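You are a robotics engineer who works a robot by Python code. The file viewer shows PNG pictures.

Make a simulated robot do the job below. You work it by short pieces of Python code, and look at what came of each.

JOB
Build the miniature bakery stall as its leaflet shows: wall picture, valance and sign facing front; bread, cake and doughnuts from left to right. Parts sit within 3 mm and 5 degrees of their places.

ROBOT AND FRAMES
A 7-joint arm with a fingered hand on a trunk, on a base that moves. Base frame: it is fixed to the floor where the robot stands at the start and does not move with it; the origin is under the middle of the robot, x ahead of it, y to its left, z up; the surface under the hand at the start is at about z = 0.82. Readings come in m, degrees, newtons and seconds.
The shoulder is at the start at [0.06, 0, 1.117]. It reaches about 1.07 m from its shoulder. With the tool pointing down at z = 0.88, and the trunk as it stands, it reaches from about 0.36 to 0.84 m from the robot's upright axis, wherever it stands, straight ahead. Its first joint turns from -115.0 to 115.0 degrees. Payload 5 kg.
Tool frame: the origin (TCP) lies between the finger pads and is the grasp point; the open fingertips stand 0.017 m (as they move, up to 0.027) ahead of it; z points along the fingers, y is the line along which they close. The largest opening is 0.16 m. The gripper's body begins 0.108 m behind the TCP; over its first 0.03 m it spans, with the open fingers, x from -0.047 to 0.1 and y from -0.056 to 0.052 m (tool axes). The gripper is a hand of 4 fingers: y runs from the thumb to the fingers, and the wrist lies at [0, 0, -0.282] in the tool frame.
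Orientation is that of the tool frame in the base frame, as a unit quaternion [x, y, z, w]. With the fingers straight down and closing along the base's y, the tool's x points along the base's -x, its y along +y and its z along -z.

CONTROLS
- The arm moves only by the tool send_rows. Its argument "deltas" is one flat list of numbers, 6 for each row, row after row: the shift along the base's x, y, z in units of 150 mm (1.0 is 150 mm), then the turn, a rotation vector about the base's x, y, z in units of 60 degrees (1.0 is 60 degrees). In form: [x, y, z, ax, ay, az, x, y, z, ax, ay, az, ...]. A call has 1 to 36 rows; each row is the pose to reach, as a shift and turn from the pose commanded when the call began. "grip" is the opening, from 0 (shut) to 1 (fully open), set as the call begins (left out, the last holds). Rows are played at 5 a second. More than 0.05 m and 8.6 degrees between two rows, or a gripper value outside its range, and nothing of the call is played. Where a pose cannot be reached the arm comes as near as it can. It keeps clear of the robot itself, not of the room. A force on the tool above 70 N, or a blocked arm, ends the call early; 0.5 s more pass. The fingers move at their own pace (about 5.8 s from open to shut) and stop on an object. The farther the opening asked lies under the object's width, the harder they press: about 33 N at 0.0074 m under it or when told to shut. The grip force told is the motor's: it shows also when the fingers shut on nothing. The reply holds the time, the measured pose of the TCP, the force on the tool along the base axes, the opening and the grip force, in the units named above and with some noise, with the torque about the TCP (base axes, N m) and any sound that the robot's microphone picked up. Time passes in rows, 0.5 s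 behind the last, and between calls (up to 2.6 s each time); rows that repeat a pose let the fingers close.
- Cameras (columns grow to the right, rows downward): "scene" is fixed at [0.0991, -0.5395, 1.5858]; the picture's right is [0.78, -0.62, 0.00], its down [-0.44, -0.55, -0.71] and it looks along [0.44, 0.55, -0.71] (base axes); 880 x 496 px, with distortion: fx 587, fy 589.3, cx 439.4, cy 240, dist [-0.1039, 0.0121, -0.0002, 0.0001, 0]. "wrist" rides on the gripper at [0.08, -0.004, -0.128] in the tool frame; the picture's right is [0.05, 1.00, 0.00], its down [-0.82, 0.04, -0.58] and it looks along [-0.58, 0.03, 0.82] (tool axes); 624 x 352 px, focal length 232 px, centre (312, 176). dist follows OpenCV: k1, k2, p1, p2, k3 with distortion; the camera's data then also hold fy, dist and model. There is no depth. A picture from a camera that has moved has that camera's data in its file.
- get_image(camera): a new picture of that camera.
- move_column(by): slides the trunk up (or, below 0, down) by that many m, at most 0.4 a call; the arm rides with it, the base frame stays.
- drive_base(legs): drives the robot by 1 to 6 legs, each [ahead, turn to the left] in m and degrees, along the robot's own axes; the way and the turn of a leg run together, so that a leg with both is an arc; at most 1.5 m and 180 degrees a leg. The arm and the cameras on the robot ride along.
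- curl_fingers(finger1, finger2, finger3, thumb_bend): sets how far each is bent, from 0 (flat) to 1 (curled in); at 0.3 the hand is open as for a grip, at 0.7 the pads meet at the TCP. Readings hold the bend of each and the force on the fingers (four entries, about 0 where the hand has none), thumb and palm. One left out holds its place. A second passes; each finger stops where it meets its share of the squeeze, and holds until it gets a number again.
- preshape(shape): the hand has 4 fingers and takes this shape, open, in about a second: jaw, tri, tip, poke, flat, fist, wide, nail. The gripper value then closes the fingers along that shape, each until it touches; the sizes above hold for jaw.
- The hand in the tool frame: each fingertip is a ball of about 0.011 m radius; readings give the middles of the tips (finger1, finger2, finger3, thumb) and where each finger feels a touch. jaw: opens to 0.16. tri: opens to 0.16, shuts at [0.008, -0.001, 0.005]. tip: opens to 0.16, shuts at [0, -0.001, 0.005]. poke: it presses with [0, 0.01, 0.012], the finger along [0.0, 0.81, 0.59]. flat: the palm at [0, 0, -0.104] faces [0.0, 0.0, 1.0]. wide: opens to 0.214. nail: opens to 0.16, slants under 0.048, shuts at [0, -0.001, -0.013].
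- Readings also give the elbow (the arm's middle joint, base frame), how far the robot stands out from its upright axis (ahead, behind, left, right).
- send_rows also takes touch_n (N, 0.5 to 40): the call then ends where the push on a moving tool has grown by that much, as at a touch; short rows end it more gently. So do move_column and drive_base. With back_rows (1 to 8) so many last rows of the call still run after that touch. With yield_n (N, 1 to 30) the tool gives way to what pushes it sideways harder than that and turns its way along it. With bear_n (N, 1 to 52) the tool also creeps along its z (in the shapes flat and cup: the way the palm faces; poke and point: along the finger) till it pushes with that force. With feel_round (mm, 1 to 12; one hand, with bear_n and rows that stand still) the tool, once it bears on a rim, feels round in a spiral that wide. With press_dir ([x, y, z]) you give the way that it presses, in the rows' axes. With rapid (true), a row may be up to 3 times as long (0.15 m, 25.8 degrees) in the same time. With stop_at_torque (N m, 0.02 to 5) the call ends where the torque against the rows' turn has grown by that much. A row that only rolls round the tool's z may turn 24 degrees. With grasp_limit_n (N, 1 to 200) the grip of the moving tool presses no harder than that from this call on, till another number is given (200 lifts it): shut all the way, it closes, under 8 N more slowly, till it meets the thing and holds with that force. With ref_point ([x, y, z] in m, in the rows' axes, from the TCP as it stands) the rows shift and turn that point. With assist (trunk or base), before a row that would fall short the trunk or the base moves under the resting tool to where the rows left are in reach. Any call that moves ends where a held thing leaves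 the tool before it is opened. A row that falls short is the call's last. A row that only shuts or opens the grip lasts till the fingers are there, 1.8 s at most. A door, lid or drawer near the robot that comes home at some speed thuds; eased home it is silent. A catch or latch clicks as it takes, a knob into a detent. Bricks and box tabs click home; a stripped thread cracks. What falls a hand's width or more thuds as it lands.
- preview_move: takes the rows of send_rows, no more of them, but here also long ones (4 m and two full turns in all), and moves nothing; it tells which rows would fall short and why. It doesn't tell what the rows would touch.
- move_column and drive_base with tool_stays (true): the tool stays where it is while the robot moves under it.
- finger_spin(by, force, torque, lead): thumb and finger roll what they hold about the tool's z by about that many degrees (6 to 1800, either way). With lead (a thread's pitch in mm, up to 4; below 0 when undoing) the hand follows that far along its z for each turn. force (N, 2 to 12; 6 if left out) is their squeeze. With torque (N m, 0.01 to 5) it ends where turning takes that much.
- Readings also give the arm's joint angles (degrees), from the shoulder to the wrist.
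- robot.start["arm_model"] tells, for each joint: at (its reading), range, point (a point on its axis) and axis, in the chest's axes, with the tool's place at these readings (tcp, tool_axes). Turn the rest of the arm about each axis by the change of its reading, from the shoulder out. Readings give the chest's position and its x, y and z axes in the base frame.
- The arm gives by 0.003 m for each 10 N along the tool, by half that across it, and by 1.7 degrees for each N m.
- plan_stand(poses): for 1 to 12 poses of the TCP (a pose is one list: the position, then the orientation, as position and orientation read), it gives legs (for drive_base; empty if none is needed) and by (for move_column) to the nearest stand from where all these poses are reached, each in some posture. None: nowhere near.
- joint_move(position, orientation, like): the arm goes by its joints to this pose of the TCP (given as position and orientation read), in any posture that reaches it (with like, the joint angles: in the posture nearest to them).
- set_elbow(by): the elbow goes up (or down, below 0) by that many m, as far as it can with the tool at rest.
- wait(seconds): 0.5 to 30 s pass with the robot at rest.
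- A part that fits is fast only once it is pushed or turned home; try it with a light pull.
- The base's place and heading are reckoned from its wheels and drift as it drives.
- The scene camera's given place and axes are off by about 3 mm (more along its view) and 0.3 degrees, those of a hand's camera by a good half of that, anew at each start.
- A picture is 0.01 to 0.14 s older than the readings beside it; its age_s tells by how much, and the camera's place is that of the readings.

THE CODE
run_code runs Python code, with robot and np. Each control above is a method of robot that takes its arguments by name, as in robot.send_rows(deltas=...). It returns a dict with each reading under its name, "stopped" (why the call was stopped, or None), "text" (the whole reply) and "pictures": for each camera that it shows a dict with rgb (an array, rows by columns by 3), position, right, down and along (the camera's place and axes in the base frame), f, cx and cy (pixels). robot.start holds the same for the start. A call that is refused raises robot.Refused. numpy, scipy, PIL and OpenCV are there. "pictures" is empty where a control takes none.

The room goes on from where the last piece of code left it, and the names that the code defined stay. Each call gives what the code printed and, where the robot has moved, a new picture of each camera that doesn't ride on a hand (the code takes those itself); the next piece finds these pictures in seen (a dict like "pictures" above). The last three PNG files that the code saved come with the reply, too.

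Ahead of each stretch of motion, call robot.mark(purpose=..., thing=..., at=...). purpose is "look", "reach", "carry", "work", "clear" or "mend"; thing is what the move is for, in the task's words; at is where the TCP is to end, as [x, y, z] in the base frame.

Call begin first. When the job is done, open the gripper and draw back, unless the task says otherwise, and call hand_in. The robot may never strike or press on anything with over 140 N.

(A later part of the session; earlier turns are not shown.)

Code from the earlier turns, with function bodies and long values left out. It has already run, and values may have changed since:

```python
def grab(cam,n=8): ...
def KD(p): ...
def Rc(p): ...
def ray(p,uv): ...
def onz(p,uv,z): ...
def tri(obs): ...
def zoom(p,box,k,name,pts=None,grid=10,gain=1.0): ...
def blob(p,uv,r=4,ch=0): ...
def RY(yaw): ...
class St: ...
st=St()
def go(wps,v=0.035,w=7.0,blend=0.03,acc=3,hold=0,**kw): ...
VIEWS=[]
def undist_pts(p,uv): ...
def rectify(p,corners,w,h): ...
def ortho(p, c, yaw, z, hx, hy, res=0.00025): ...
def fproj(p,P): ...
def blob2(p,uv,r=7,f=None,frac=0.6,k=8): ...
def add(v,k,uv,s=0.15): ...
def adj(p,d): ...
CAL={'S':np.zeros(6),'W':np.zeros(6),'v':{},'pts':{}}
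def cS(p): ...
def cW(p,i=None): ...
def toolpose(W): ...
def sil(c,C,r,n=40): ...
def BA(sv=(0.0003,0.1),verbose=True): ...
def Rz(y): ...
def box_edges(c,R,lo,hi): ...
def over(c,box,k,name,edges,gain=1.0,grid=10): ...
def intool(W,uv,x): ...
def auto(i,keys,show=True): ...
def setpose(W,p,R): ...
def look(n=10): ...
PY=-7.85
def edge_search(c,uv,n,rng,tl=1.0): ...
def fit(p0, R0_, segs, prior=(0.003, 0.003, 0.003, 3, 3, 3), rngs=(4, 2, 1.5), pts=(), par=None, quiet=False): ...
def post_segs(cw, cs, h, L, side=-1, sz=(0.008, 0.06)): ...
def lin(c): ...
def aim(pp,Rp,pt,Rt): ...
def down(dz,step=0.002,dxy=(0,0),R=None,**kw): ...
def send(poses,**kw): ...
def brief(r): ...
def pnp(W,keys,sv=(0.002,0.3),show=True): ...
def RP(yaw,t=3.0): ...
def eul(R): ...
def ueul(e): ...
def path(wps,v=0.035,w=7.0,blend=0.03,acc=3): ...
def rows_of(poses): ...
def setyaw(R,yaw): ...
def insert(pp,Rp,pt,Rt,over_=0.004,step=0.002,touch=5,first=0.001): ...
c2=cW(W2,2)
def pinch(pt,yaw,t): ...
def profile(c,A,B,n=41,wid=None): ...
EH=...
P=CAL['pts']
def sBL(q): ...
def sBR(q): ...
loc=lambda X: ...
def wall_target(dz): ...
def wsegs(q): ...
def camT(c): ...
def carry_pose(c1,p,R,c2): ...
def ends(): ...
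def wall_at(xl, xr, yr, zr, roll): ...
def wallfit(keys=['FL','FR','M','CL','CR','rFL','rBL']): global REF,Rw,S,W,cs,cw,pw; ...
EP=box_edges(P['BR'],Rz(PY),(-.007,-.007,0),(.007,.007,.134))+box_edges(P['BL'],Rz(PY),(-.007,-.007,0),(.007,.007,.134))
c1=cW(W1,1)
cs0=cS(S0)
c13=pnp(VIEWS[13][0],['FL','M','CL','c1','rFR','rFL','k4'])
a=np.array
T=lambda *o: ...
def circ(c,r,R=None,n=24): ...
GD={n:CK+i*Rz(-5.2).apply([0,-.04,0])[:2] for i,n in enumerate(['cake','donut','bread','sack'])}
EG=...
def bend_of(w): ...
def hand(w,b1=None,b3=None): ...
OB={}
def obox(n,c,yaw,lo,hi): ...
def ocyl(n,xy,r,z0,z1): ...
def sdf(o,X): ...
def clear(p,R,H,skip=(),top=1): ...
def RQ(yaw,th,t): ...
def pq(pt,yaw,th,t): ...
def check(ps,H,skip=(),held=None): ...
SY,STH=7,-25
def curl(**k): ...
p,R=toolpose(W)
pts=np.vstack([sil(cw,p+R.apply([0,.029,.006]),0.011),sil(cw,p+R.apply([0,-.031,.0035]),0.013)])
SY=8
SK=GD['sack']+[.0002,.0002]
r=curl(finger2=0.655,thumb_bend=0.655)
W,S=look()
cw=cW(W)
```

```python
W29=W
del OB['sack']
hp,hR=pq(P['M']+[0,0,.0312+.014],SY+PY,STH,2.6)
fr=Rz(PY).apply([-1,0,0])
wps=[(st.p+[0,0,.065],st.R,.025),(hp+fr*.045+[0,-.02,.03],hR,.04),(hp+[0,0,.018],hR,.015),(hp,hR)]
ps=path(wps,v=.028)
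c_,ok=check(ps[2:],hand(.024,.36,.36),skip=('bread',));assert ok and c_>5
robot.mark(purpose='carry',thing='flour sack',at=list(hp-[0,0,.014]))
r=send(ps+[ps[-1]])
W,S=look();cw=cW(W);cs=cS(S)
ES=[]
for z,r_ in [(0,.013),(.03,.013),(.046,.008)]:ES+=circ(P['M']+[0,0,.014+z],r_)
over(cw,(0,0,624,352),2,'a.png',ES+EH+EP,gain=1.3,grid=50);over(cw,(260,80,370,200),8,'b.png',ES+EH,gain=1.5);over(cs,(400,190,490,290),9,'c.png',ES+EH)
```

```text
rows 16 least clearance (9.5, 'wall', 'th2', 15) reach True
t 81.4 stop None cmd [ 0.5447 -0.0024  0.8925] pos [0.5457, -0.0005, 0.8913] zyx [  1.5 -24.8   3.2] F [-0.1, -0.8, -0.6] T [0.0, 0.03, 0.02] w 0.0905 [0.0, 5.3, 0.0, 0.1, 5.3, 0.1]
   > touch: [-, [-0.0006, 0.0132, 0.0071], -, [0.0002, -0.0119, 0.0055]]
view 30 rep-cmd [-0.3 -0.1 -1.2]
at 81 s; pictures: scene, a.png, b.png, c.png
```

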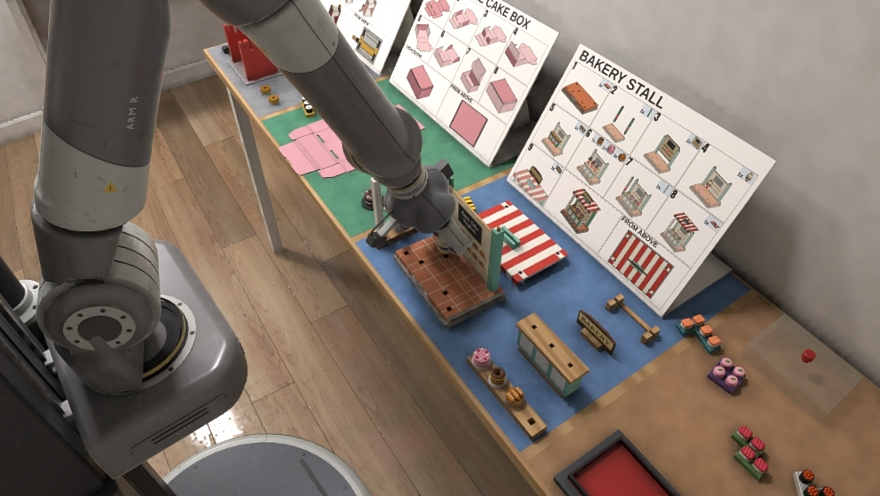

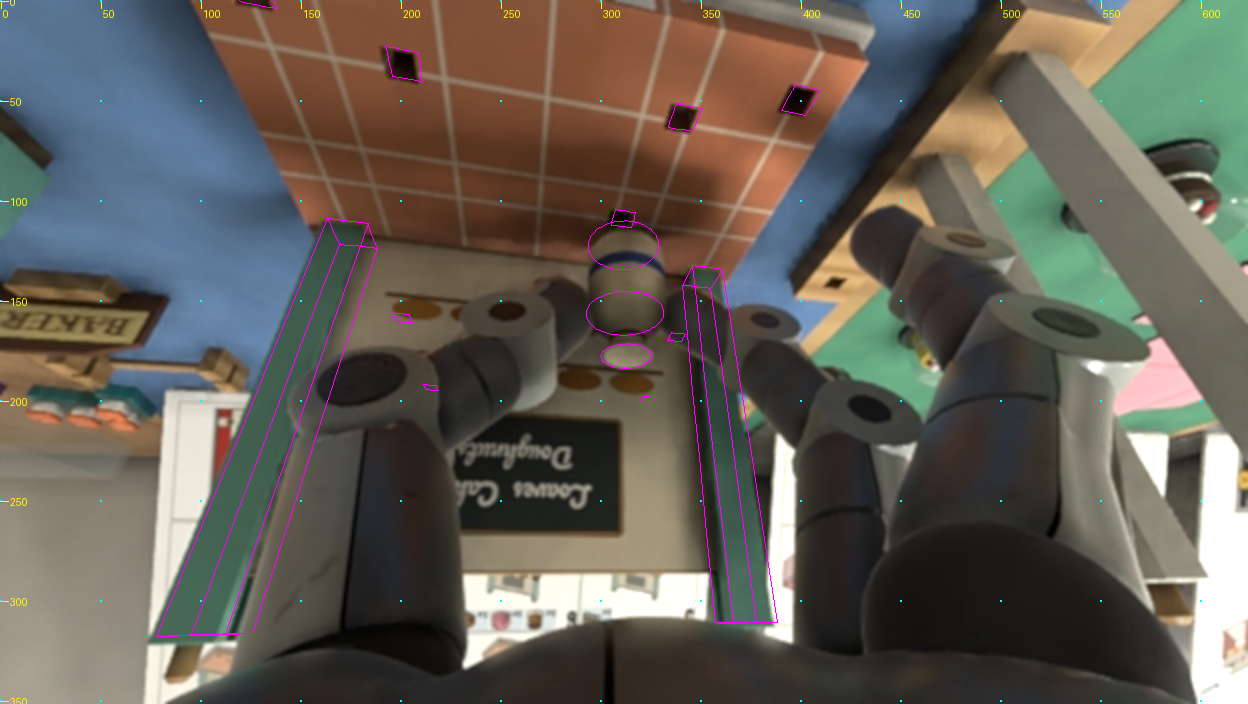

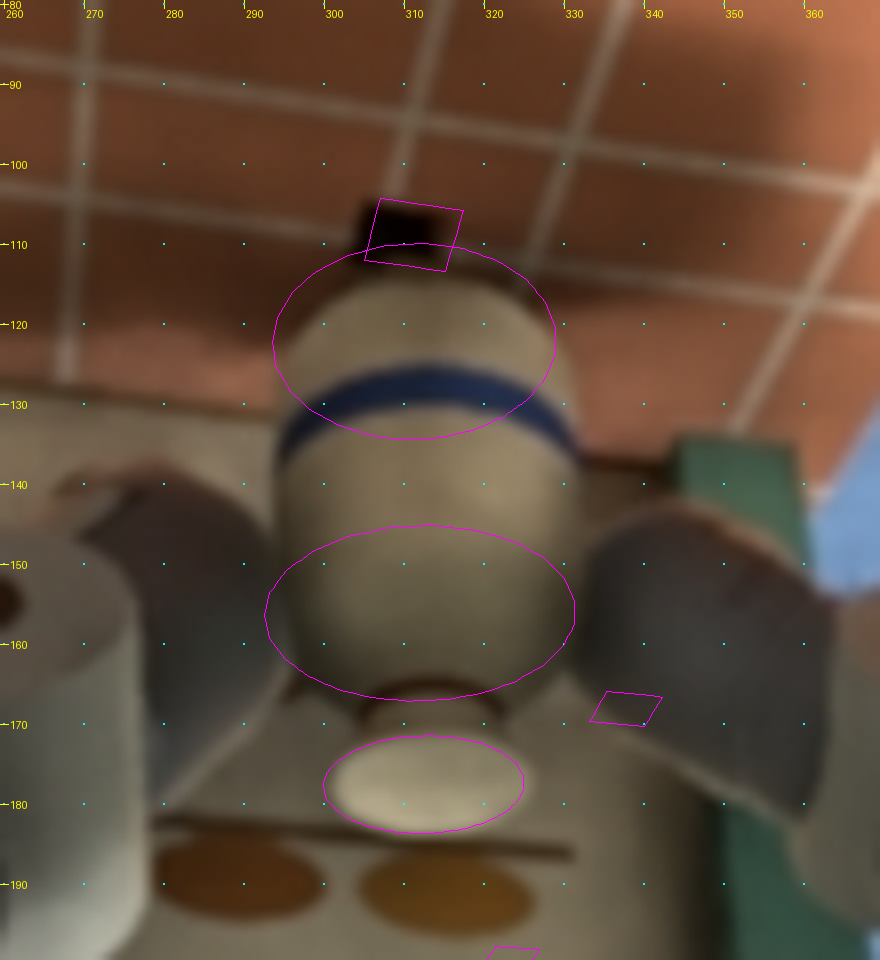

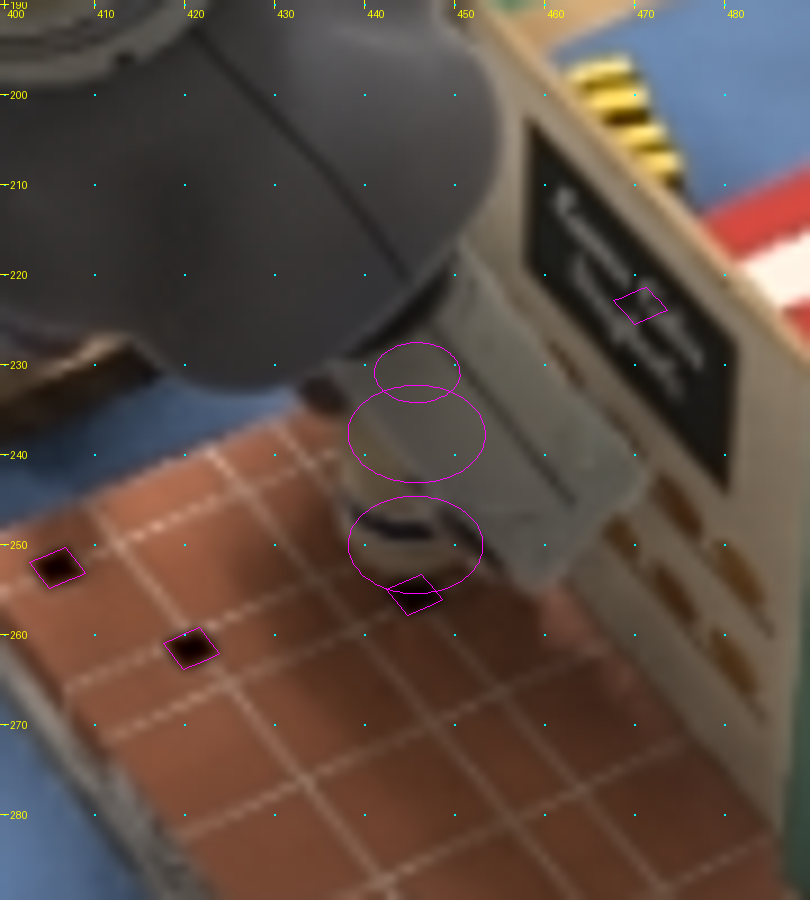

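```python
def arcs(c,ctr,r,z,a0,a1,n,facing=None):
    # short tangents of a level circle; angles from the direction toward the camera (world ~ object axes turned by yaw0)
    o=[]
    for t in np.radians(np.linspace(a0,a1,n))+facing:
        p=a([r*np.cos(t),r*np.sin(t),z]);d=a([-np.sin(t),np.cos(t),0])*.0005;o.append((c,p-d,p+d,1))
    return o
def face(c,p,yaw): d=c['position']-p;return np.arctan2(d[1],d[0])-np.radians(yaw)
def sides(c,r,z0,z1,n,f,which=(1,-1)):
    return [(c,(r*np.cos(f+s*1.48),r*np.sin(f+s*1.48),z0),(r*np.cos(f+s*1.48),r*np.sin(f+s*1.48),z1),n) for s in which]
c28=cW(VIEWS[28][0]);c29=cW(W29);c27=cW(VIEWS[27][0])
k_s=onz(cs,blob2(S,(535,427),5),.832)[0];print('tray hole',k_s)
def sack_segs(c,p,yaw,q,cs_=None):
    f=face(c,p,yaw)
    o=arcs(c,0,q[0],q[1],-55,55,9,f)+arcs(c,0,q[0],q[2],-55,55,9,f)+sides(c,q[0],.010,.018,4,f)+arcs(c,0,q[3],q[4],70,290,12,f)
    if cs_ is not None:
        f=face(cs_,p,yaw);o+=sides(cs_,q[0],.012,.026,6,f,(-1,))+arcs(cs_,0,q[0],q[1],-50,10,4,f)+arcs(cs_,0,q[0],q[2],-50,10,4,f)
    return o
p0=np.r_[GD['sack']+[.0002,.0002],.832]
def sh(*A,**K):
    p,R=fit(*A,quiet=True,**K);print('fit',p,np.round(R.as_euler('zyx',degrees=True)[::-1],2),fit.par,'n',sum(len(m) for m in fit.M));return p,R
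ps_,Rs=sh(p0,Rz(-5.2),lambda q:sack_segs(c28,p0,-5.2,q,cs0)+sack_segs(c27,p0,-5.2,q),prior=(.0005,.0005,.0001,.01,.01,.01),par=[(.0133,.0005),(.0115,.002),(.0155,.002),(.0085,.0005),(.046,.001)],rngs=(2,1.5,1.2))
QS=fit.par.copy()
sh(p0,Rz(-5.2),sack_segs(c29,p0,-5.2,QS),prior=(.001,.001,.0005,1,1,.01),rngs=(2,1.5,1.2))
cw=pnp(W,['FL','CL','CR'],sv=(.0015,.2));print('M px',fproj(cw,P['M']))
p1,R1=carry_pose(c29,p0+[0,.0006,0],Rz(-5.2),cw);print('carried',p1,'hole',P['M'])
pp,Rp=sh(p1,R1,sack_segs(cw,p1,PY,QS,cs),prior=(.001,.001,.001,1,1,.01),rngs=(2,1.5,1.2))
ES=[]
for z,r_ in [(QS[1],QS[0]),(QS[2],QS[0]),(QS[4],QS[3])]:ES+=circ(pp+Rp.apply([0,0,z]),r_,Rp)
over(cw,(280,90,345,200),8,'b.png',ES+EH,gain=2);over(cs,(425,225,465,265),16,'c.png',ES+EH,gain=2)
```

```text
tray hole [ 0.4455 -0.3264  0.832 ]
fit [ 0.4466 -0.3174  0.832 ] [ 0.   0.  -5.2] [0.0135 0.0132 0.0132 0.0081 0.0454] n 81
fit [ 0.4466 -0.3172  0.8319] [-0.39 -0.21 -5.2 ] [] n 37
pnp tcp [ 0.5445 -0.0012  0.8924] vs cmd [-0.23  1.21 -0.07] [-0.04 -0.01  0.06] res [0.08 0.11 0.02]
M px [[309.441  109.3115]]
carried [ 0.5467 -0.0004  0.8567] hole [ 0.5469 -0.0021  0.8427]
fit [ 0.5474 -0.0003  0.8567] [-0.28  0.3  -7.79] [] n 50
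at 81 s; pictures: b.png, c.png
```

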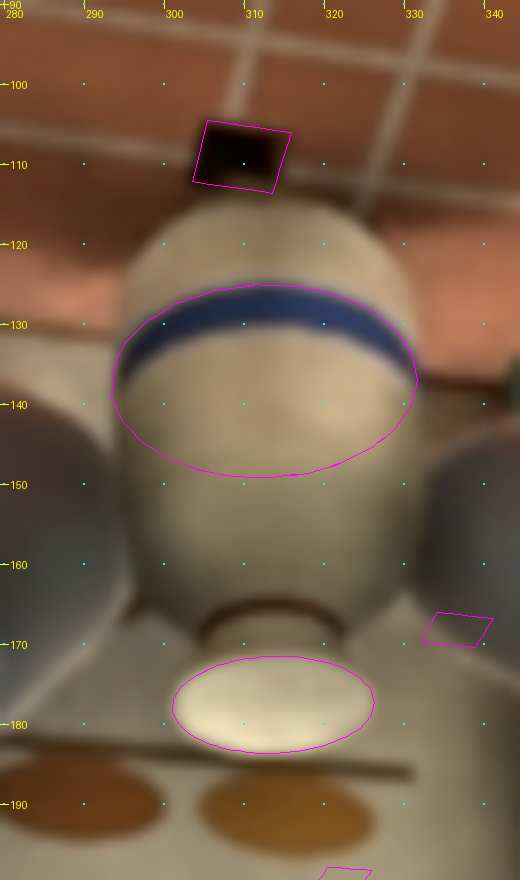

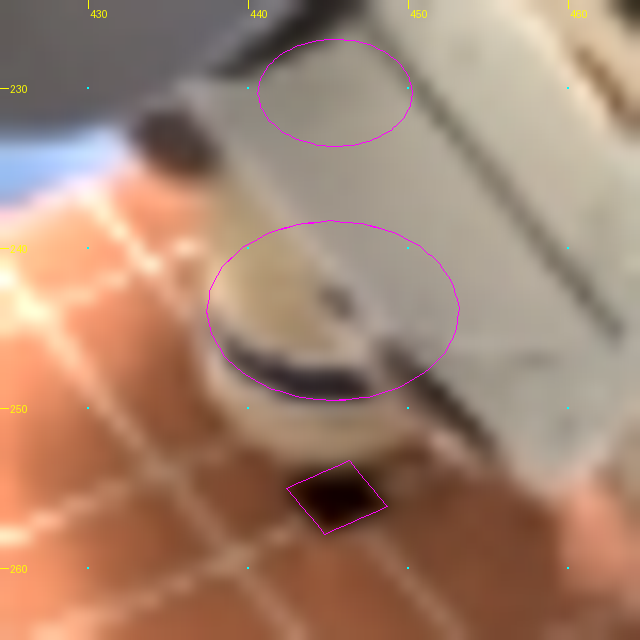

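```python
r,tp=insert(a([.5470,-.0003,.8567]),Rz(PY),P['M'],Rz(PY),touch=3,over_=.003)
W,S=look();cw=pnp(W,['FL','CL','CR'],sv=(.0015,.2));cs=cS(S)
ES=[]
for z,r_ in [(QS[1],QS[0]),(QS[4],QS[3])]:ES+=circ(P['M']+[0,0,z],r_)
over(cw,(280,90,345,200),6,'b.png',ES,gain=2);over(cs,(425,225,465,265),14,'c.png',ES,gain=2)
```

```text
seat expected at [ 0.5446 -0.0042  0.8785] [  0.15 -25.     2.6 ]
t 84.0 stop stopped in row 9: the force on the tool changed by as much as was aske cmd [ 0.5446 -0.0042  0.8755] pos [0.5448, -0.0031, 0.8751] zyx [  1.5 -24.8   3.2] F [-0.4, -0.2, 1.1] T [-0.04, 0.0, -0.01] w 0.09 [0.1, 5.6, 0.0, 0.0, 5.7, 0.0]
   > touch: [-, [-0.0001, 0.0136, 0.0066], -, [0.0004, -0.0115, 0.0052]]
above seat by mm -3.0
view 31 rep-cmd [ 0.4 -1.1  0.5]
pnp tcp [ 0.5437 -0.0037  0.8768] vs cmd [-0.87  0.53  1.34] [-0.05 -0.03 -0.04] res [0.11 0.27 0.04]
at 84 s; pictures: scene, b.png, c.png
```

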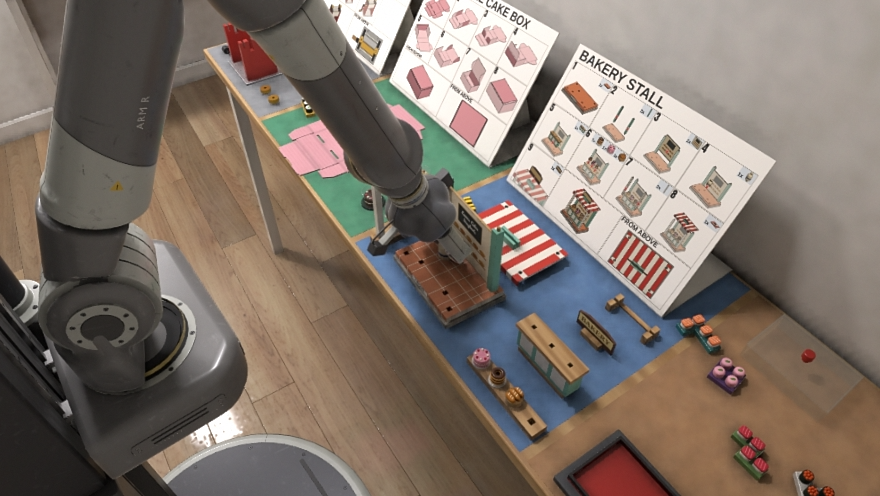

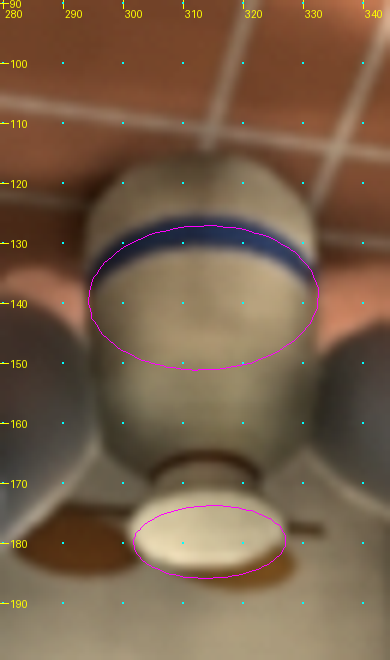

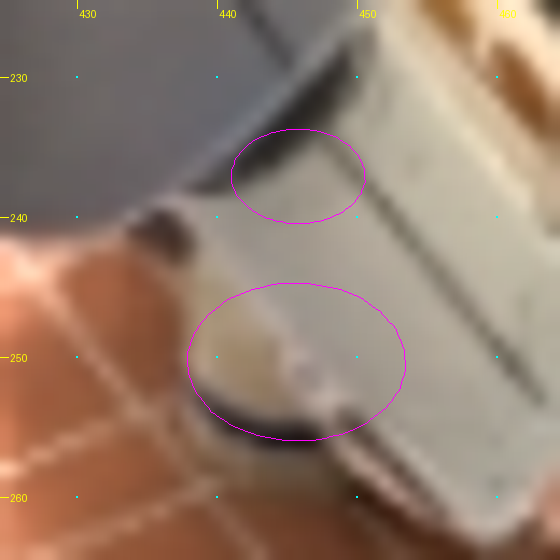

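```python
CY=-5.1
def top_segs(c,q,which):
    x,y,t=q[0]/2,q[1]/2,q[2]
    D={'Ft':((-x,y*.9,0),(-x,-y*.9,0),12),'Bt':((x,y*.9,0),(x,-y*.9,0),12),'Lt':((-x*.8,y,0),(x*.8,y,0),5),'Rt':((-x*.8,-y,0),(x*.8,-y,0),5),
       'Fb':((-x,y*.9,-t),(-x,-y*.9,-t),12),'Rb':((-x*.8,-y,-t),(x*.8,-y,-t),5),'Lb':((-x*.8,y,-t),(x*.8,y,-t),5)}
    bx,by,H=q[3]/2,q[4]/2,q[5]
    D.update({'fb':((-bx,by*.9,-H),(-bx,-by*.9,-H),12),'rb':((-bx*.8,-by,-H),(bx*.8,-by,-H),5),'lb':((-bx*.8,by,-H),(bx*.8,by,-H),5),'bb':((bx,by*.9,-H),(bx,-by*.2,-H),8),
      'fl':((-bx,by,-H+.003),(-bx,by,-.02),5),'fr':((-bx,-by,-H+.003),(-bx,-by,-.02),5),'br':((bx,-by,-H+.003),(bx,-by,-.02),5)})
    return [(c,)+D[k] for k in which.split()]
pc,Rcn=fit(P['c2'],Rz(CY),lambda q:top_segs(cs0,q,'Bt Lt Ft Rt rb fl br')+top_segs(c1,q,'Bt Rt Lb fl')+top_segs(c13,q,'lb fl bb')+top_segs(c2,q,'Bt lb'),prior=(.001,.001,.0003,.05,.05,1),par=[(.04,.003),(.124,.003),(.005,.002),(.032,.003),(.116,.003),(.05,.003)],rngs=(3,2,1.2))
QC=fit.par.copy()
def cedges(p,R,q=None):
    q=QC if q is None else q
    return box_edges(p,R,(-q[0]/2,-q[1]/2,-q[2]),(q[0]/2,q[1]/2,0))+box_edges(p,R,(-q[3]/2,-q[4]/2,-q[5]),(q[3]/2,q[4]/2,-q[2]))
EC=cedges(pc,Rcn);print(P['c1'],P['c2'],P['c3'],loc(P['CL']),loc(P['CR']))
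over(c27,(285,115,415,200),8,'a.png',EC,gain=1.6);over(c13,(380,85,500,165),8,'b.png',EC,gain=1.5);over(cs0,(505,305,595,405),8,'c.png',EC)
```

```text
fit p [ 0.5303 -0.2648  0.8826] +- [0.12 0.09 0.2 ] rot xyz [-0.01  0.02 -4.92] +- [0.05 0.05 0.12] par [0.0359 0.1221 0.0075 0.0255 0.1147 0.0507]
 res [(12, -0.09, 0.12), (5, -0.17, 0.05), (12, 0.07, 0.17), (5, 0.06, 0.05), (5, 0.07, 0.09), (5, -0.07, 0.04), (5, -0.21, 0.33), (12, -0.0, 0.11), (5, -0.04, 0.04), (5, 0.2, 0.23), (3, -0.78, 0.49), (5, -0.17, 0.15), (5, -0.11, 0.05), (7, -0.06, 0.37), (11, 0.11, 0.31), (5, 0.29, 0.06)]
[ 0.5338 -0.2252  0.8825] [ 0.5301 -0.2649  0.8825] [ 0.5268 -0.3048  0.8825] [-71.93  39.95   0.02] [-71.89 -40.05   0.02]
at 84 s; pictures: a.png, b.png, c.png
```

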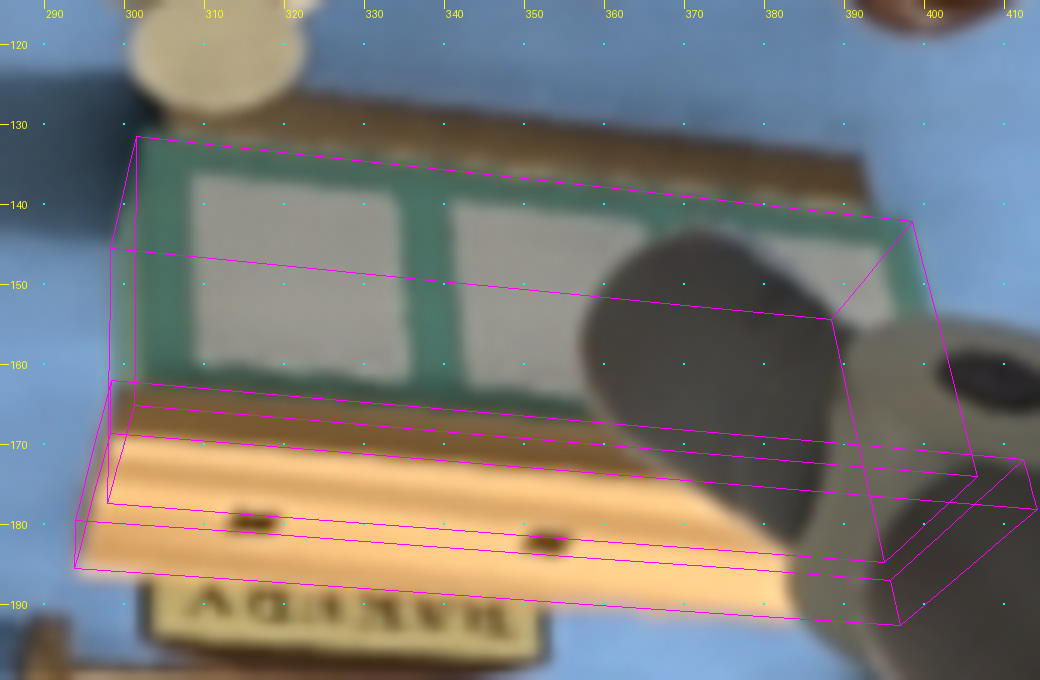

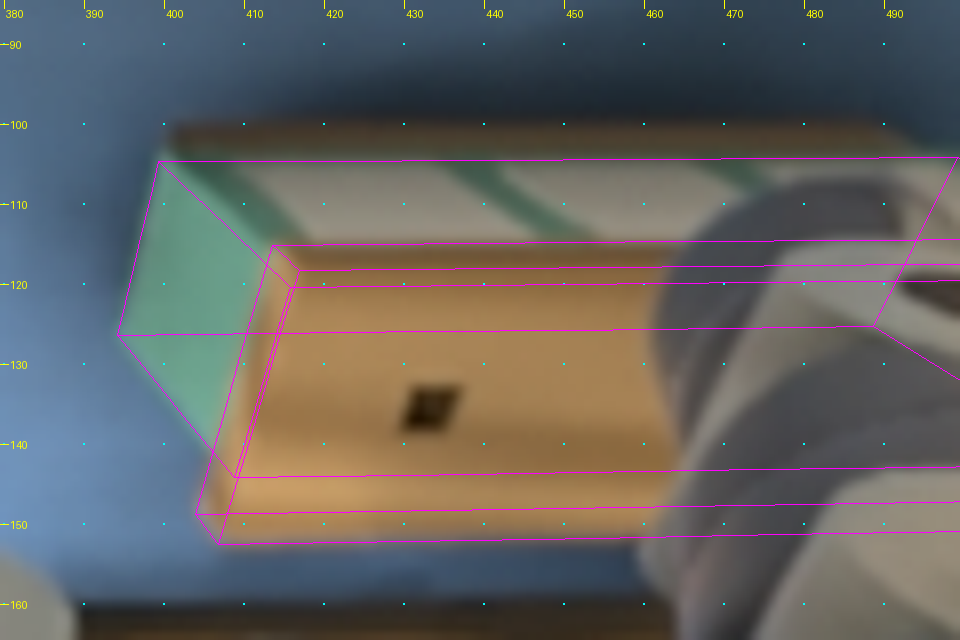

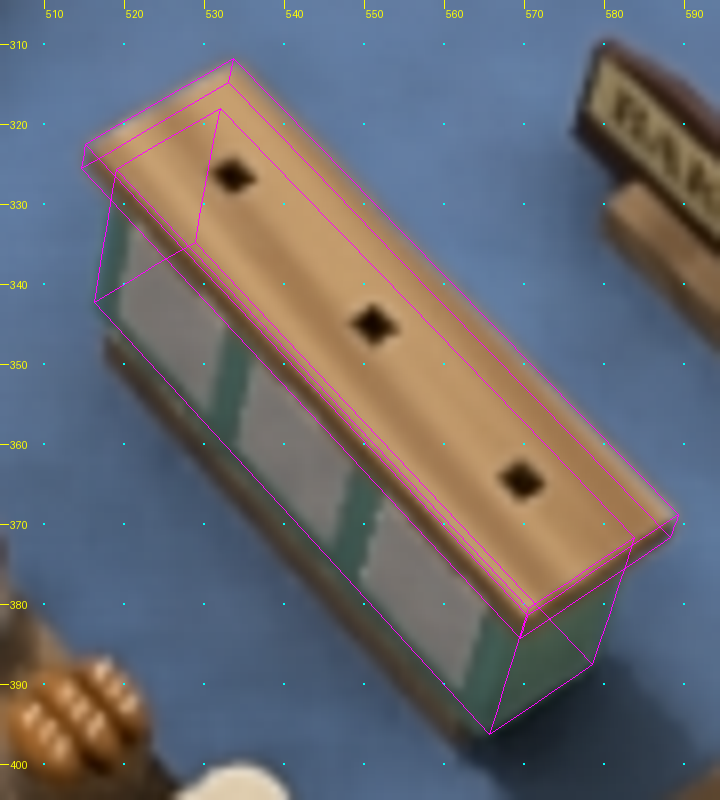

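```python
ocyl('sack',P['M'],.0135,.8426,.888)
obox('counter',pc,-4.95,(-.018,-.061,-.06),(.018,.061,0))
rp=st.p+fr*.04+[0,-.012,.06]
ps=path([(st.p+[0,0,.03],st.R,.02),(rp,RQ(-2,-22,2))],v=.03,acc=2)
c_,ok=check(ps,hand(.04,.36,.36));assert ok and c_>3
robot.mark(purpose='clear',thing='flour sack',at=list(rp))
r=curl(finger2=0.60,thumb_bend=0.60)
assert max(r['finger forces'])<.6
r=send(ps)
gp,gR=pq(pc-[0,0,.005],-4.95,0,.9)
ps=path([((.495,-.11,.96),RQ(-4,-15,1),.04),(gp+[0,0,.06],gR,.035),(gp,gR)],v=.032)
c_,ok=check(ps,hand(.144));assert ok and c_>6
robot.mark(purpose='reach',thing='counter',at=list(gp))
r=send(ps,grip=0.9)
W,S=look();cw=cW(W);cs=cS(S)
over(cw,(0,0,624,352),2,'a.png',EC+EH,gain=1.3,grid=50);over(cs,(400,160,520,310),6,'c.png',ES+EP)
```

```text
rows 5 least clearance (4.5, 'sack', 'f22', 1) reach True
t 84.9 stop None cmd [ 0.5446 -0.0042  0.8755] pos [0.5449, -0.003, 0.8748] zyx [  1.5 -24.8   3.2] F [-0.5, 0.7, 0.8] T [0.02, 0.0, 0.01] w 0.1009 [0.0, 0.1, 0.1, 0.0, 0.1, 0.0]
   > mean force: [0.15, -0.23, 0.3]
[0.36, 0.6, 0.36, 0.6] [[0.0296, 0.0783, 0.0059], [0.0001, 0.0309, 0.0065], [-0.0304, 0.0779, 0.0052], [0.0, -0.0333, 0.0048]]
t 86.4 stop None cmd [ 0.505  -0.0108  0.9355] pos [0.5054, -0.0092, 0.9362] zyx [ -1.  -22.    1.4] F [0.8, -0.5, -0.4] T [-0.01, 0.03, 0.01] w 0.1002 [0.0, 0.1, 0.0, 0.0, 0.1, 0.1]
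rows 13 least clearance (-7.6, 'BR', 'f32', 7) reach True
Traceback (most recent call last):
  File "code58", line 13, in <module>
    c_,ok=check(ps,hand(.144));assert ok and c_>6
                                      ^^^^^^^^^^^
AssertionError
at 86 s; pictures: scene
```

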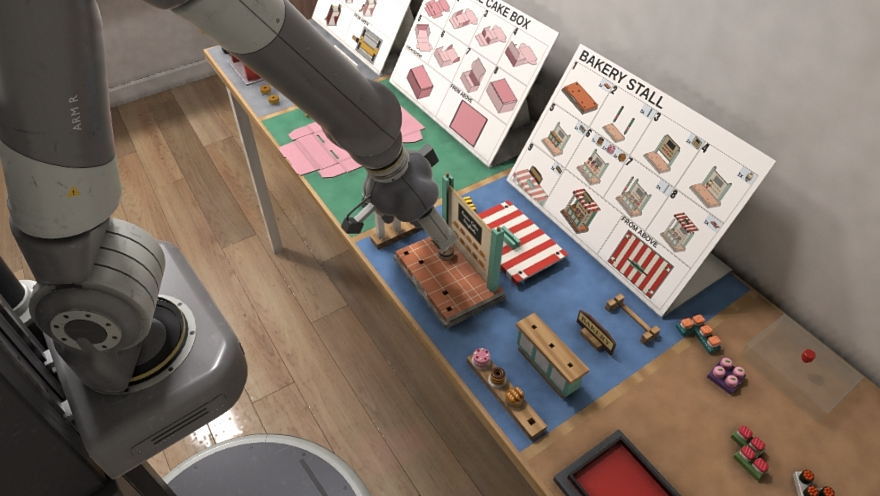

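```python
ps=path([((.478,-.235,.945),RQ(-4.5,-7,1),.04),(gp+[0,0,.04],gR,.02),(gp,gR)],v=.032)
c_,ok=check(ps,hand(.144));print(check(ps,hand(.144),skip=('counter',)));assert ok and c_>6
robot.mark(purpose='reach',thing='counter',at=list(gp))
r=send(ps,grip=0.9)
W,S=look();cw=cW(W);cs=cS(S)
over(cw,(0,0,624,352),2,'a.png',EC+EH,gain=1.3,grid=50);over(cs,(400,160,520,310),6,'c.png',ES+EP)
```

```text
rows 13 least clearance (8.1, 'counter', 'th2', 12) reach True
rows 13 least clearance (21.9, 'BR', 'f32', 7) reach True
(21.9, True)
t 89.4 stop None cmd [ 0.5303 -0.2649  0.8826] pos [0.5298, -0.265, 0.8829] zyx [-4.9  0.2  0.9] F [-0.3, 0.5, 0.2] T [0.01, 0.01, 0.02] w 0.1445 [0.1, 0.1, 0.0, 0.0, 0.0, 0.0]
view 32 rep-cmd [ 0.1 -0.9  1.8]
at 89 s; pictures: scene, a.png, c.png
```

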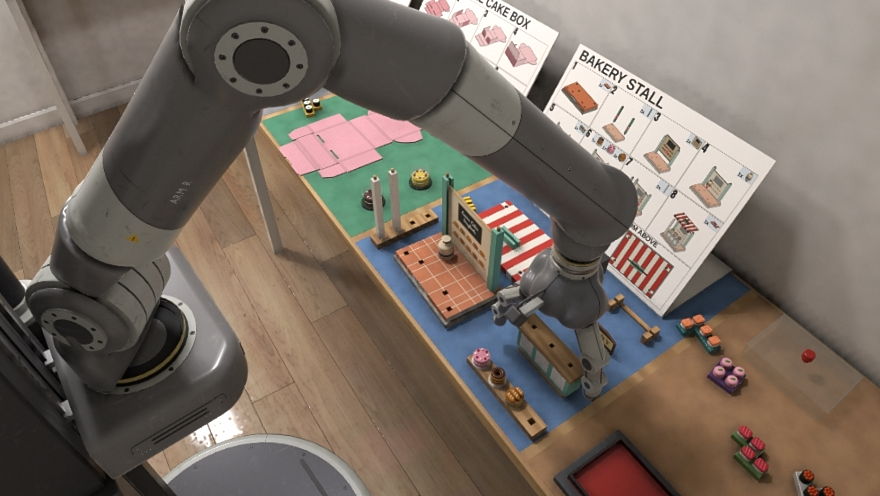

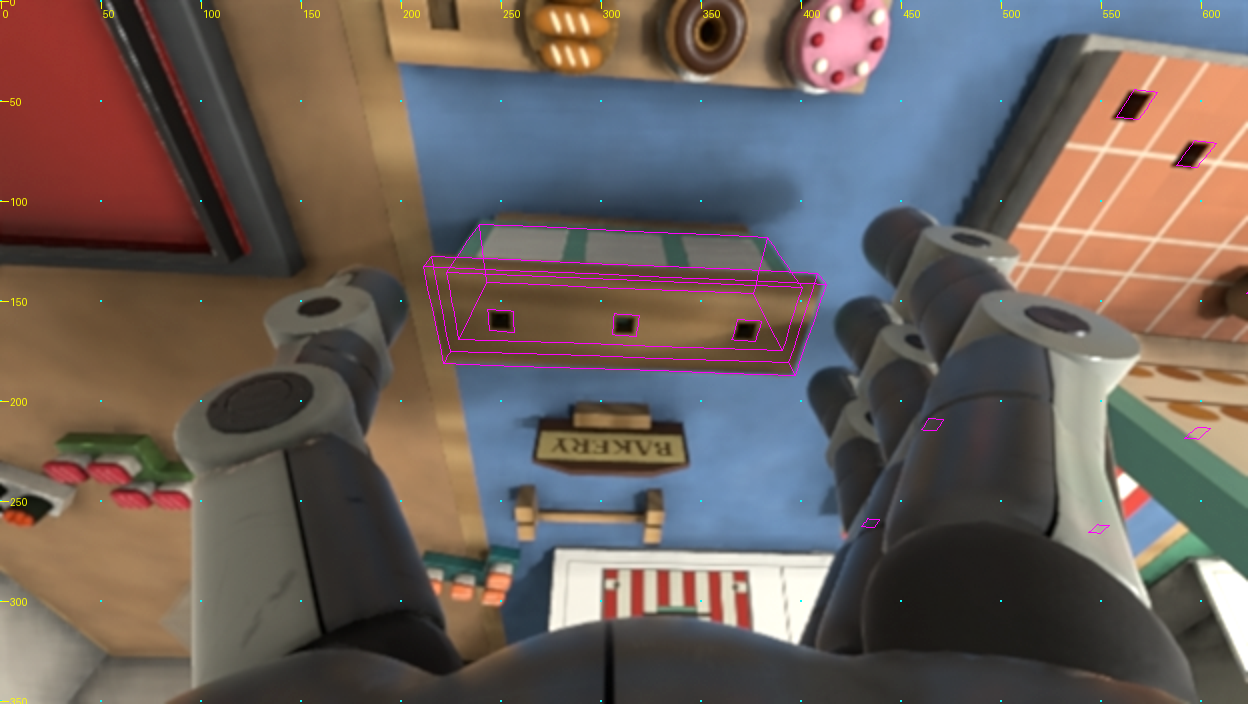

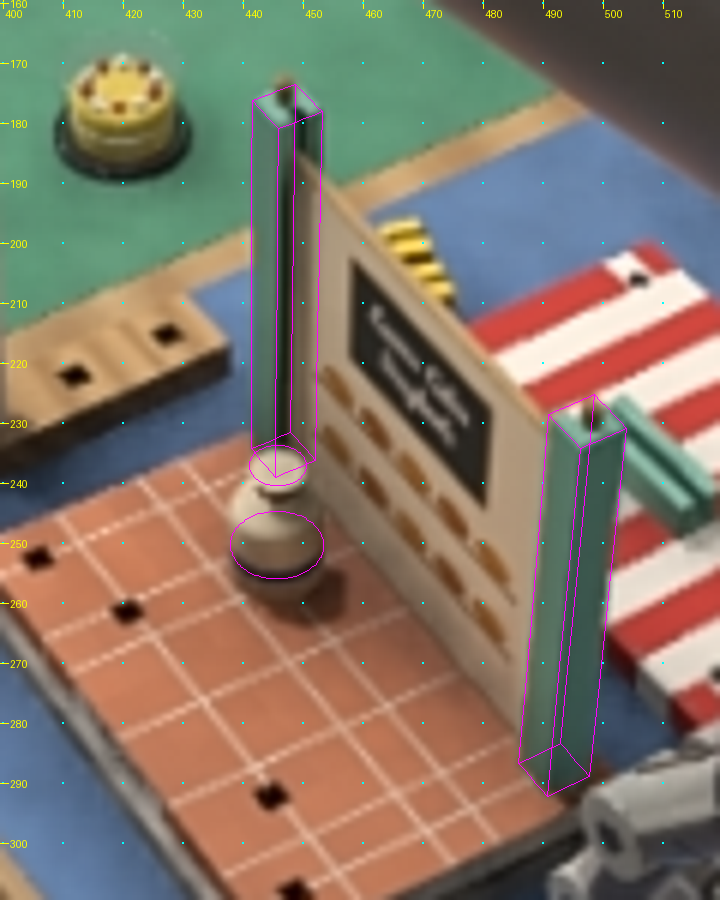

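```python
auto(32,['c1','c2','c3','FR','CR'])
CM=(P['CL']+P['CR'])/2
hp,hR=pq(CM+[0,0,QC[5]-.005+.015],PY,0,.9)
wps=[(st.p+[0,0,.05],st.R,.02),((.485,-.25,.94),RQ(-5.5,0,.9),.03),((.485,-.10,.935),hR,.03),(hp+[0,0,.02],hR,.015),(hp,hR)]
ps=path(wps,v=.028)
del OB['counter']
c_,ok=check(ps,hand(.116));assert ok and c_>6
r=send([(st.p,st.R)],grip=0.70,grasp_limit_n=30);print(r['fingertips'])
assert r['finger forces'][1]>4 and r['finger forces'][4]>4
W33,S33=look()
robot.mark(purpose='carry',thing='counter',at=list(hp-[0,0,.015]))
r=send(ps+[ps[-1]])
W,S=look();cw=cW(W);cs=cS(S)
EC=cedges(CM+[0,0,QC[5]+.015],Rz(PY))
over(cw,(0,0,624,352),2,'a.png',EC+EH+EP,gain=1.3,grid=50);over(cs,(390,200,500,325),8,'c.png',EC+EH)
```

```text
32 c1 [372.3 165.4] [-0.42  0.56]
32 c2 [311.8 162.1] [-0.32 -0.05]
32 c3 [249.8 159.9] [-0.05  0.  ]
32 FR [565.3  52.5] [-2.57  0.6 ]
32 CR [594.8  77. ] [-2.8   0.35]
rows 15 least clearance (15.4, 'BR', 'f31', 7) reach True
t 90.9 stop None cmd [ 0.5303 -0.2649  0.8826] pos [0.5303, -0.266, 0.8825] zyx [-5.   0.1  0.6] F [-0.8, -2.8, -0.3] T [-0.11, 0.04, -0.01] w 0.0992 [0.0, 9.7, 0.0, 0.0, 11.8, 0.1]
   > mean force: [0.01, -1.19, 0.1]
   > touch: [-, [-0.0003, 0.0645, 0.0057], -, [-0.0002, -0.0576, 0.0021]]
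[[0.0298, 0.0523, 0.0075], [-0.0002, 0.0713, 0.0047], [-0.0301, 0.0516, 0.0077], [-0.0002, -0.0679, 0.0047]]
view 33 rep-cmd [-0.  -1.5  0.1]
t 94.4 stop None cmd [ 0.499  -0.026   0.9083] pos [0.4986, -0.0259, 0.9092] zyx [-7.8  0.   1. ] F [-0.8, 0.4, 0.1] T [0.01, -0.02, 0.01] w 0.1085 [0.0, 3.4, 0.0, 0.1, 3.3, 0.1]
   > touch: [-, [0.0002, 0.058, 0.0063], -, [-0.0001, -0.0646, 0.0013]]
view 34 rep-cmd [ 1.1 -0.4  1.8]
at 94 s; pictures: scene, a.png, c.png
```

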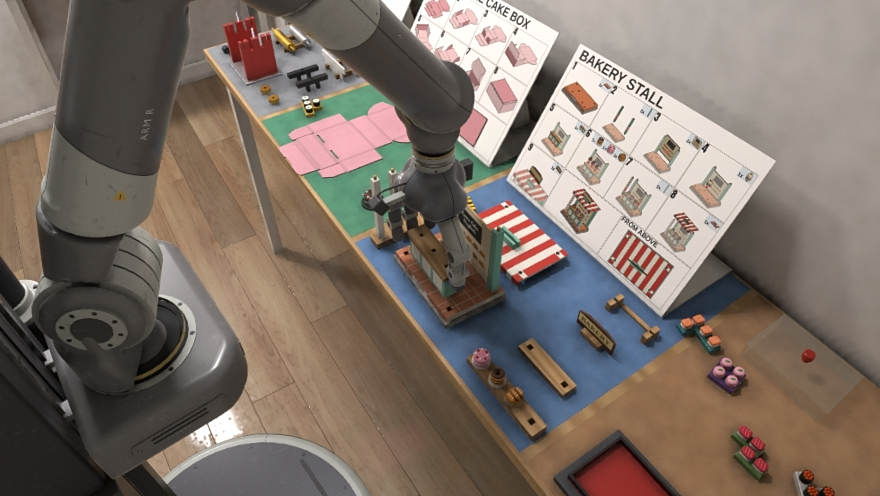

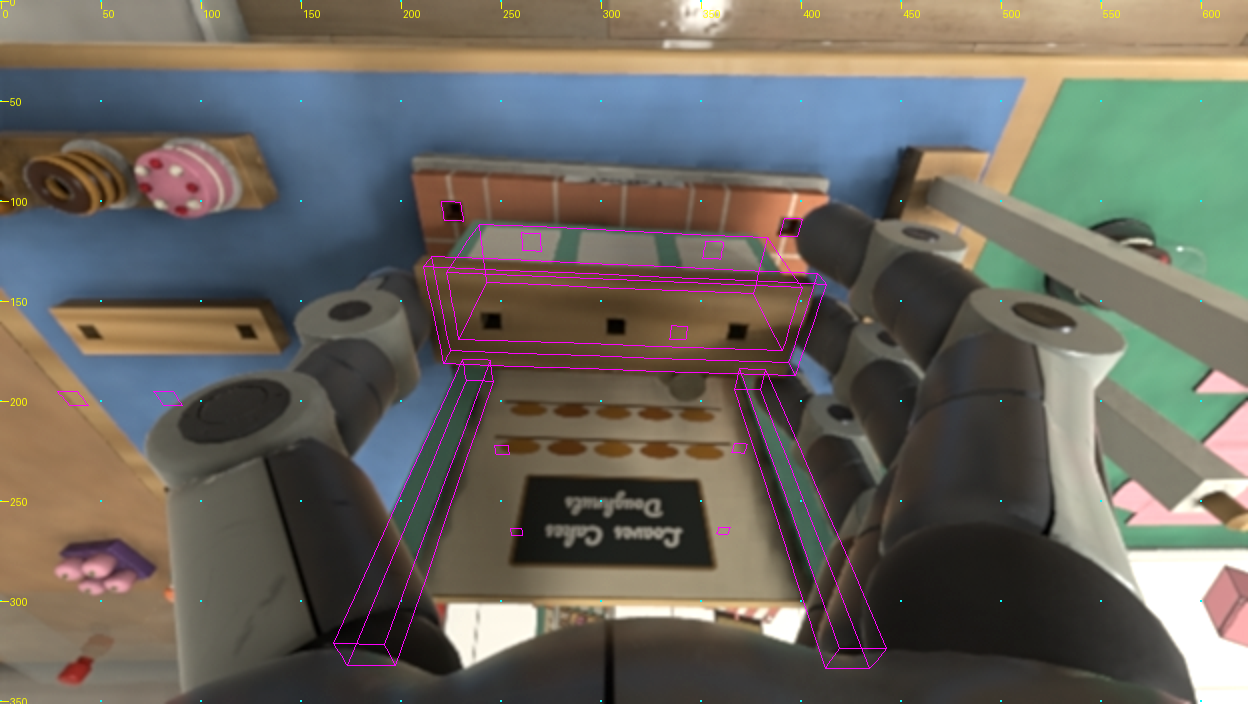

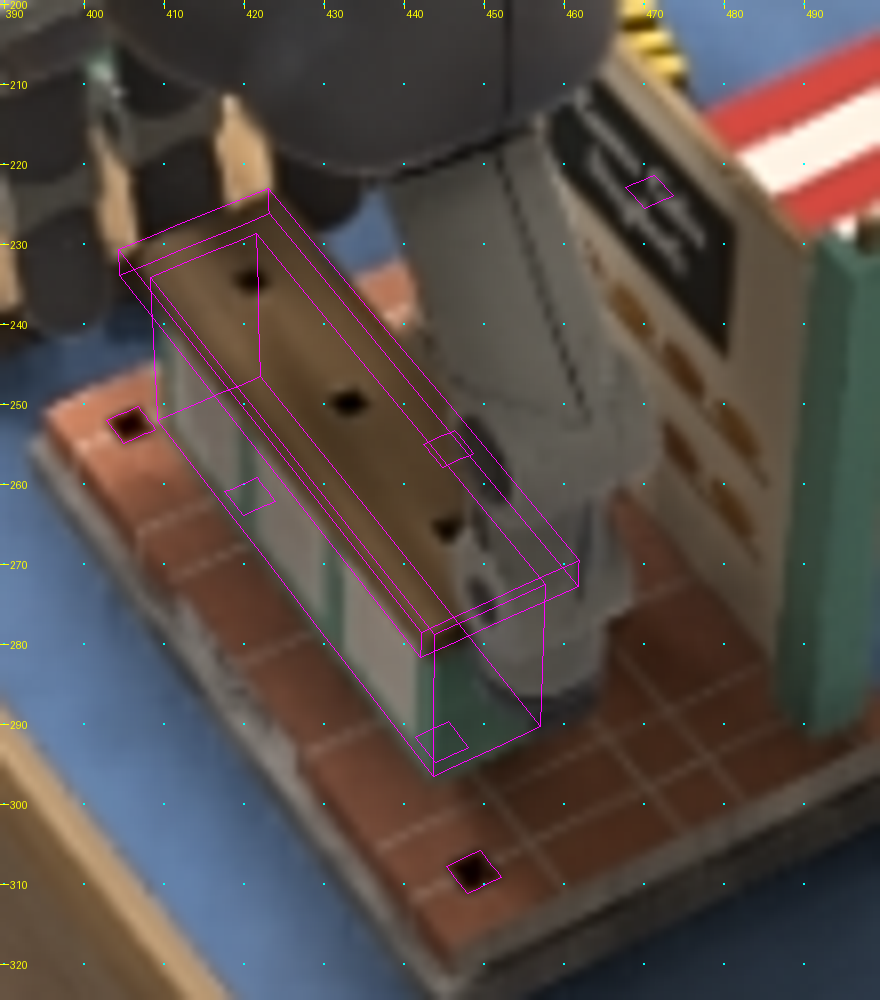

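```python
print(st.last['bend'],st.last['fingertips'])
r=curl(finger2=0.44,thumb_bend=0.42)
def counterfit(p0,R0_,keys):
    global W,S,cw,cs
    W,S=look();cs=cS(S);cw=pnp(W,keys,sv=(.001,.15))
    pts=[]
    for y in(.04,0,-.04):
        X=p0+R0_.apply([0,y,0])
        for c,im,rr in((cw,W,12),(cs,S,4.5)):
            if c is cs and y<0: continue
            u=blob2(im,fproj(c,X)[0],rr);u=blob2(im,u,rr);pts.append((c,(0,y,0),u,.15))
    return fit(p0,R0_,top_segs(cw,QC,'fb Bt')+top_segs(cs,QC,'fb'),pts=pts,prior=(.003,.003,.002,2,2,2),rngs=(3,2,1.2))
# the emptied holder gives two more marks
c_=cS(VIEWS[34][1]);cwx=cW(VIEWS[34][0])
for k,us,uw in(('hL',(531,350),(123,165.5)),('hR',(565,386),(44.5,166))):
    b=blob2(VIEWS[34][1],us,5);b=blob2(VIEWS[34][1],b,5);add('S',k,b);b2=blob2(VIEWS[34][0],uw,11);add(34,k,blob2(VIEWS[34][0],b2,11));print(k,b,b2)
auto(34,['FL','FR']);auto(30,['FL','CL','CR'],False)
BA(sv=(0.0007,0.15),verbose=['hL','hR','CL','CR','FL','FR','BL','BR','c1','c2','c3']);P=CAL['pts'];CM=(P['CL']+P['CR'])/2;MID=(P['BL']+P['BR'])/2
pp,Rp=counterfit(CM+[0,-.002,QC[5]+.015],Rz(PY),['FL','FR','hL','hR'])
print('pegs',loc(pp+Rp.apply([0,.04,-QC[5]-.008])),loc(pp+Rp.apply([0,-.04,-QC[5]-.008])),'holes',loc(P['CL']),loc(P['CR']))
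over(cw,(190,70,430,200),6,'a.png',cedges(pp,Rp)+EH,gain=1.5)
```

```text
[0.45, 0.42, 0.45, 0.42] [[0.03, 0.0604, 0.007], [0.0003, 0.0666, 0.0066], [-0.0303, 0.0611, 0.007], [0.0003, -0.0748, 0.003]]
t 95.2 stop None cmd [ 0.499  -0.026   0.9083] pos [0.4986, -0.0258, 0.9093] zyx [-7.8  0.   1. ] F [0.7, 0.8, -1.1] T [-0.04, -0.01, 0.0] w 0.1156 [0.0, 12.9, 0.0, 0.0, 12.7, 0.0]
   > mean force: [-0.14, 0.37, -0.23]
   > touch: [-, [-0.0003, 0.066, 0.0054], -, [-0.0003, -0.0559, 0.004]]
[0.45, 0.38, 0.45, 0.43] [[0.03, 0.0604, 0.007], [-0.0001, 0.0743, 0.0062], [-0.0303, 0.0611, 0.007], [-0.0004, -0.0658, 0.0037]]
hL [529.5341 346.7061] [122.9429 165.2102]
hR [564.0796 383.9533] [ 44.8437 165.8453]
34 FL [402.6 115.8] [7.64 2.33]
34 FR [226.1 105.6] [0.5  0.39]
cost 84.1669445126436 n 232
S [ 3.27 -0.01 -4.8 ] [ 0.04 -0.06 -0.13] +- [1.64 1.44 1.03] [0.08 0.09 0.09]
W [-0.21 -0.41 -0.28] [ 0.02 -0.1   0.16] +- [0.3  0.33 0.47] [0.08 0.07 0.08]
0 [ 0.25 -0.04 -0.01] [ 0.   -0.03 -0.06]
1 [ 0.39 -0.52 -0.63] [ 0.09 -0.05  0.14]
2 [ 0.07 -0.04 -0.4 ] [ 0.04  0.05 -0.14]
3 [ 0.59  0.07 -0.01] [-0.06  0.06 -0.02]
4 [0.42 0.56 0.02] [-0.04 -0.01 -0.05]
5 [-0.48  0.5  -0.31] [ 0.05  0.09 -0.09]
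6 [-1.    0.48  0.12] [-0.02  0.04  0.22]
11 [0.01 0.14 0.64] [ 0.11  0.01 -0.09]
12 [ 0.07  0.07 -0.26] [ 0.03 -0.15 -0.04]
16 [-0.11 -0.49  0.12] [-0.15 -0.05  0.2 ]
30 [ 0.93  0.11 -0.14] [ 0.01 -0.1  -0.01]
32 [-0.15  0.27 -0.75] [-0.04 -0.17 -0.11]
34 [-1.65 -2.88  7.72] [-0.04  0.29  0.62]
BL [0.5801 0.0356 0.843 ] [0.4 0.3 0.6] max px 0.12
BR [ 0.5606 -0.1069  0.8429] [0.4 0.3 0.6] max px 0.1
CL [0.5046 0.0137 0.8429] [0.4 0.3 0.6] max px 0.1
CR [ 0.4937 -0.0655  0.8429] [0.4 0.4 0.5] max px 0.14
FL [0.4971 0.0471 0.843 ] [0.4 0.4 0.6] max px 0.16
FR [ 0.4774 -0.0957  0.843 ] [0.4 0.4 0.6] max px 0.15
c1 [ 0.5339 -0.225   0.8829] [0.4 0.4 0.6] max px 0.42
c2 [ 0.5301 -0.2648  0.8828] [0.5 0.4 0.6] max px 0.1
c3 [ 0.5268 -0.3046  0.8828] [0.5 0.4 0.6] max px 0.1
hL [ 0.5343 -0.224   0.8283] [0.6 0.5 0.8] max px 0.42
hR [ 0.5286 -0.3036  0.828 ] [0.7 0.5 1. ] max px 0.1
view 35 rep-cmd [ 1.  -0.4  1.8]
pnp tcp [ 0.5022 -0.0294  0.8946] vs cmd [  3.2   -3.39 -13.7 ] [-1.52  0.14  0.37] res [6.39 0.38 0.4  0.66]
fit p [ 0.4964 -0.0252  0.9105] +- [0.25 0.27 0.77] rot xyz [-4.46 -1.1  -8.89] +- [1.01 0.57 0.4 ] par []
 res [(9, -0.1, 0.19), (1, 0.48, 0.0), (7, 0.49, 0.6), (2, 8.42, 0.96), (2, 3.69, 3.66), (2, -4.76, 4.06), (2, 2.24, 2.47), (2, 5.36, 5.29)]
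pegs [-72.19  35.77   6.18] [-73.67 -43.99  12.08] holes [-71.9   39.93   0.  ] [-71.87 -40.04   0.  ]
at 95 s; pictures: scene, a.png
```

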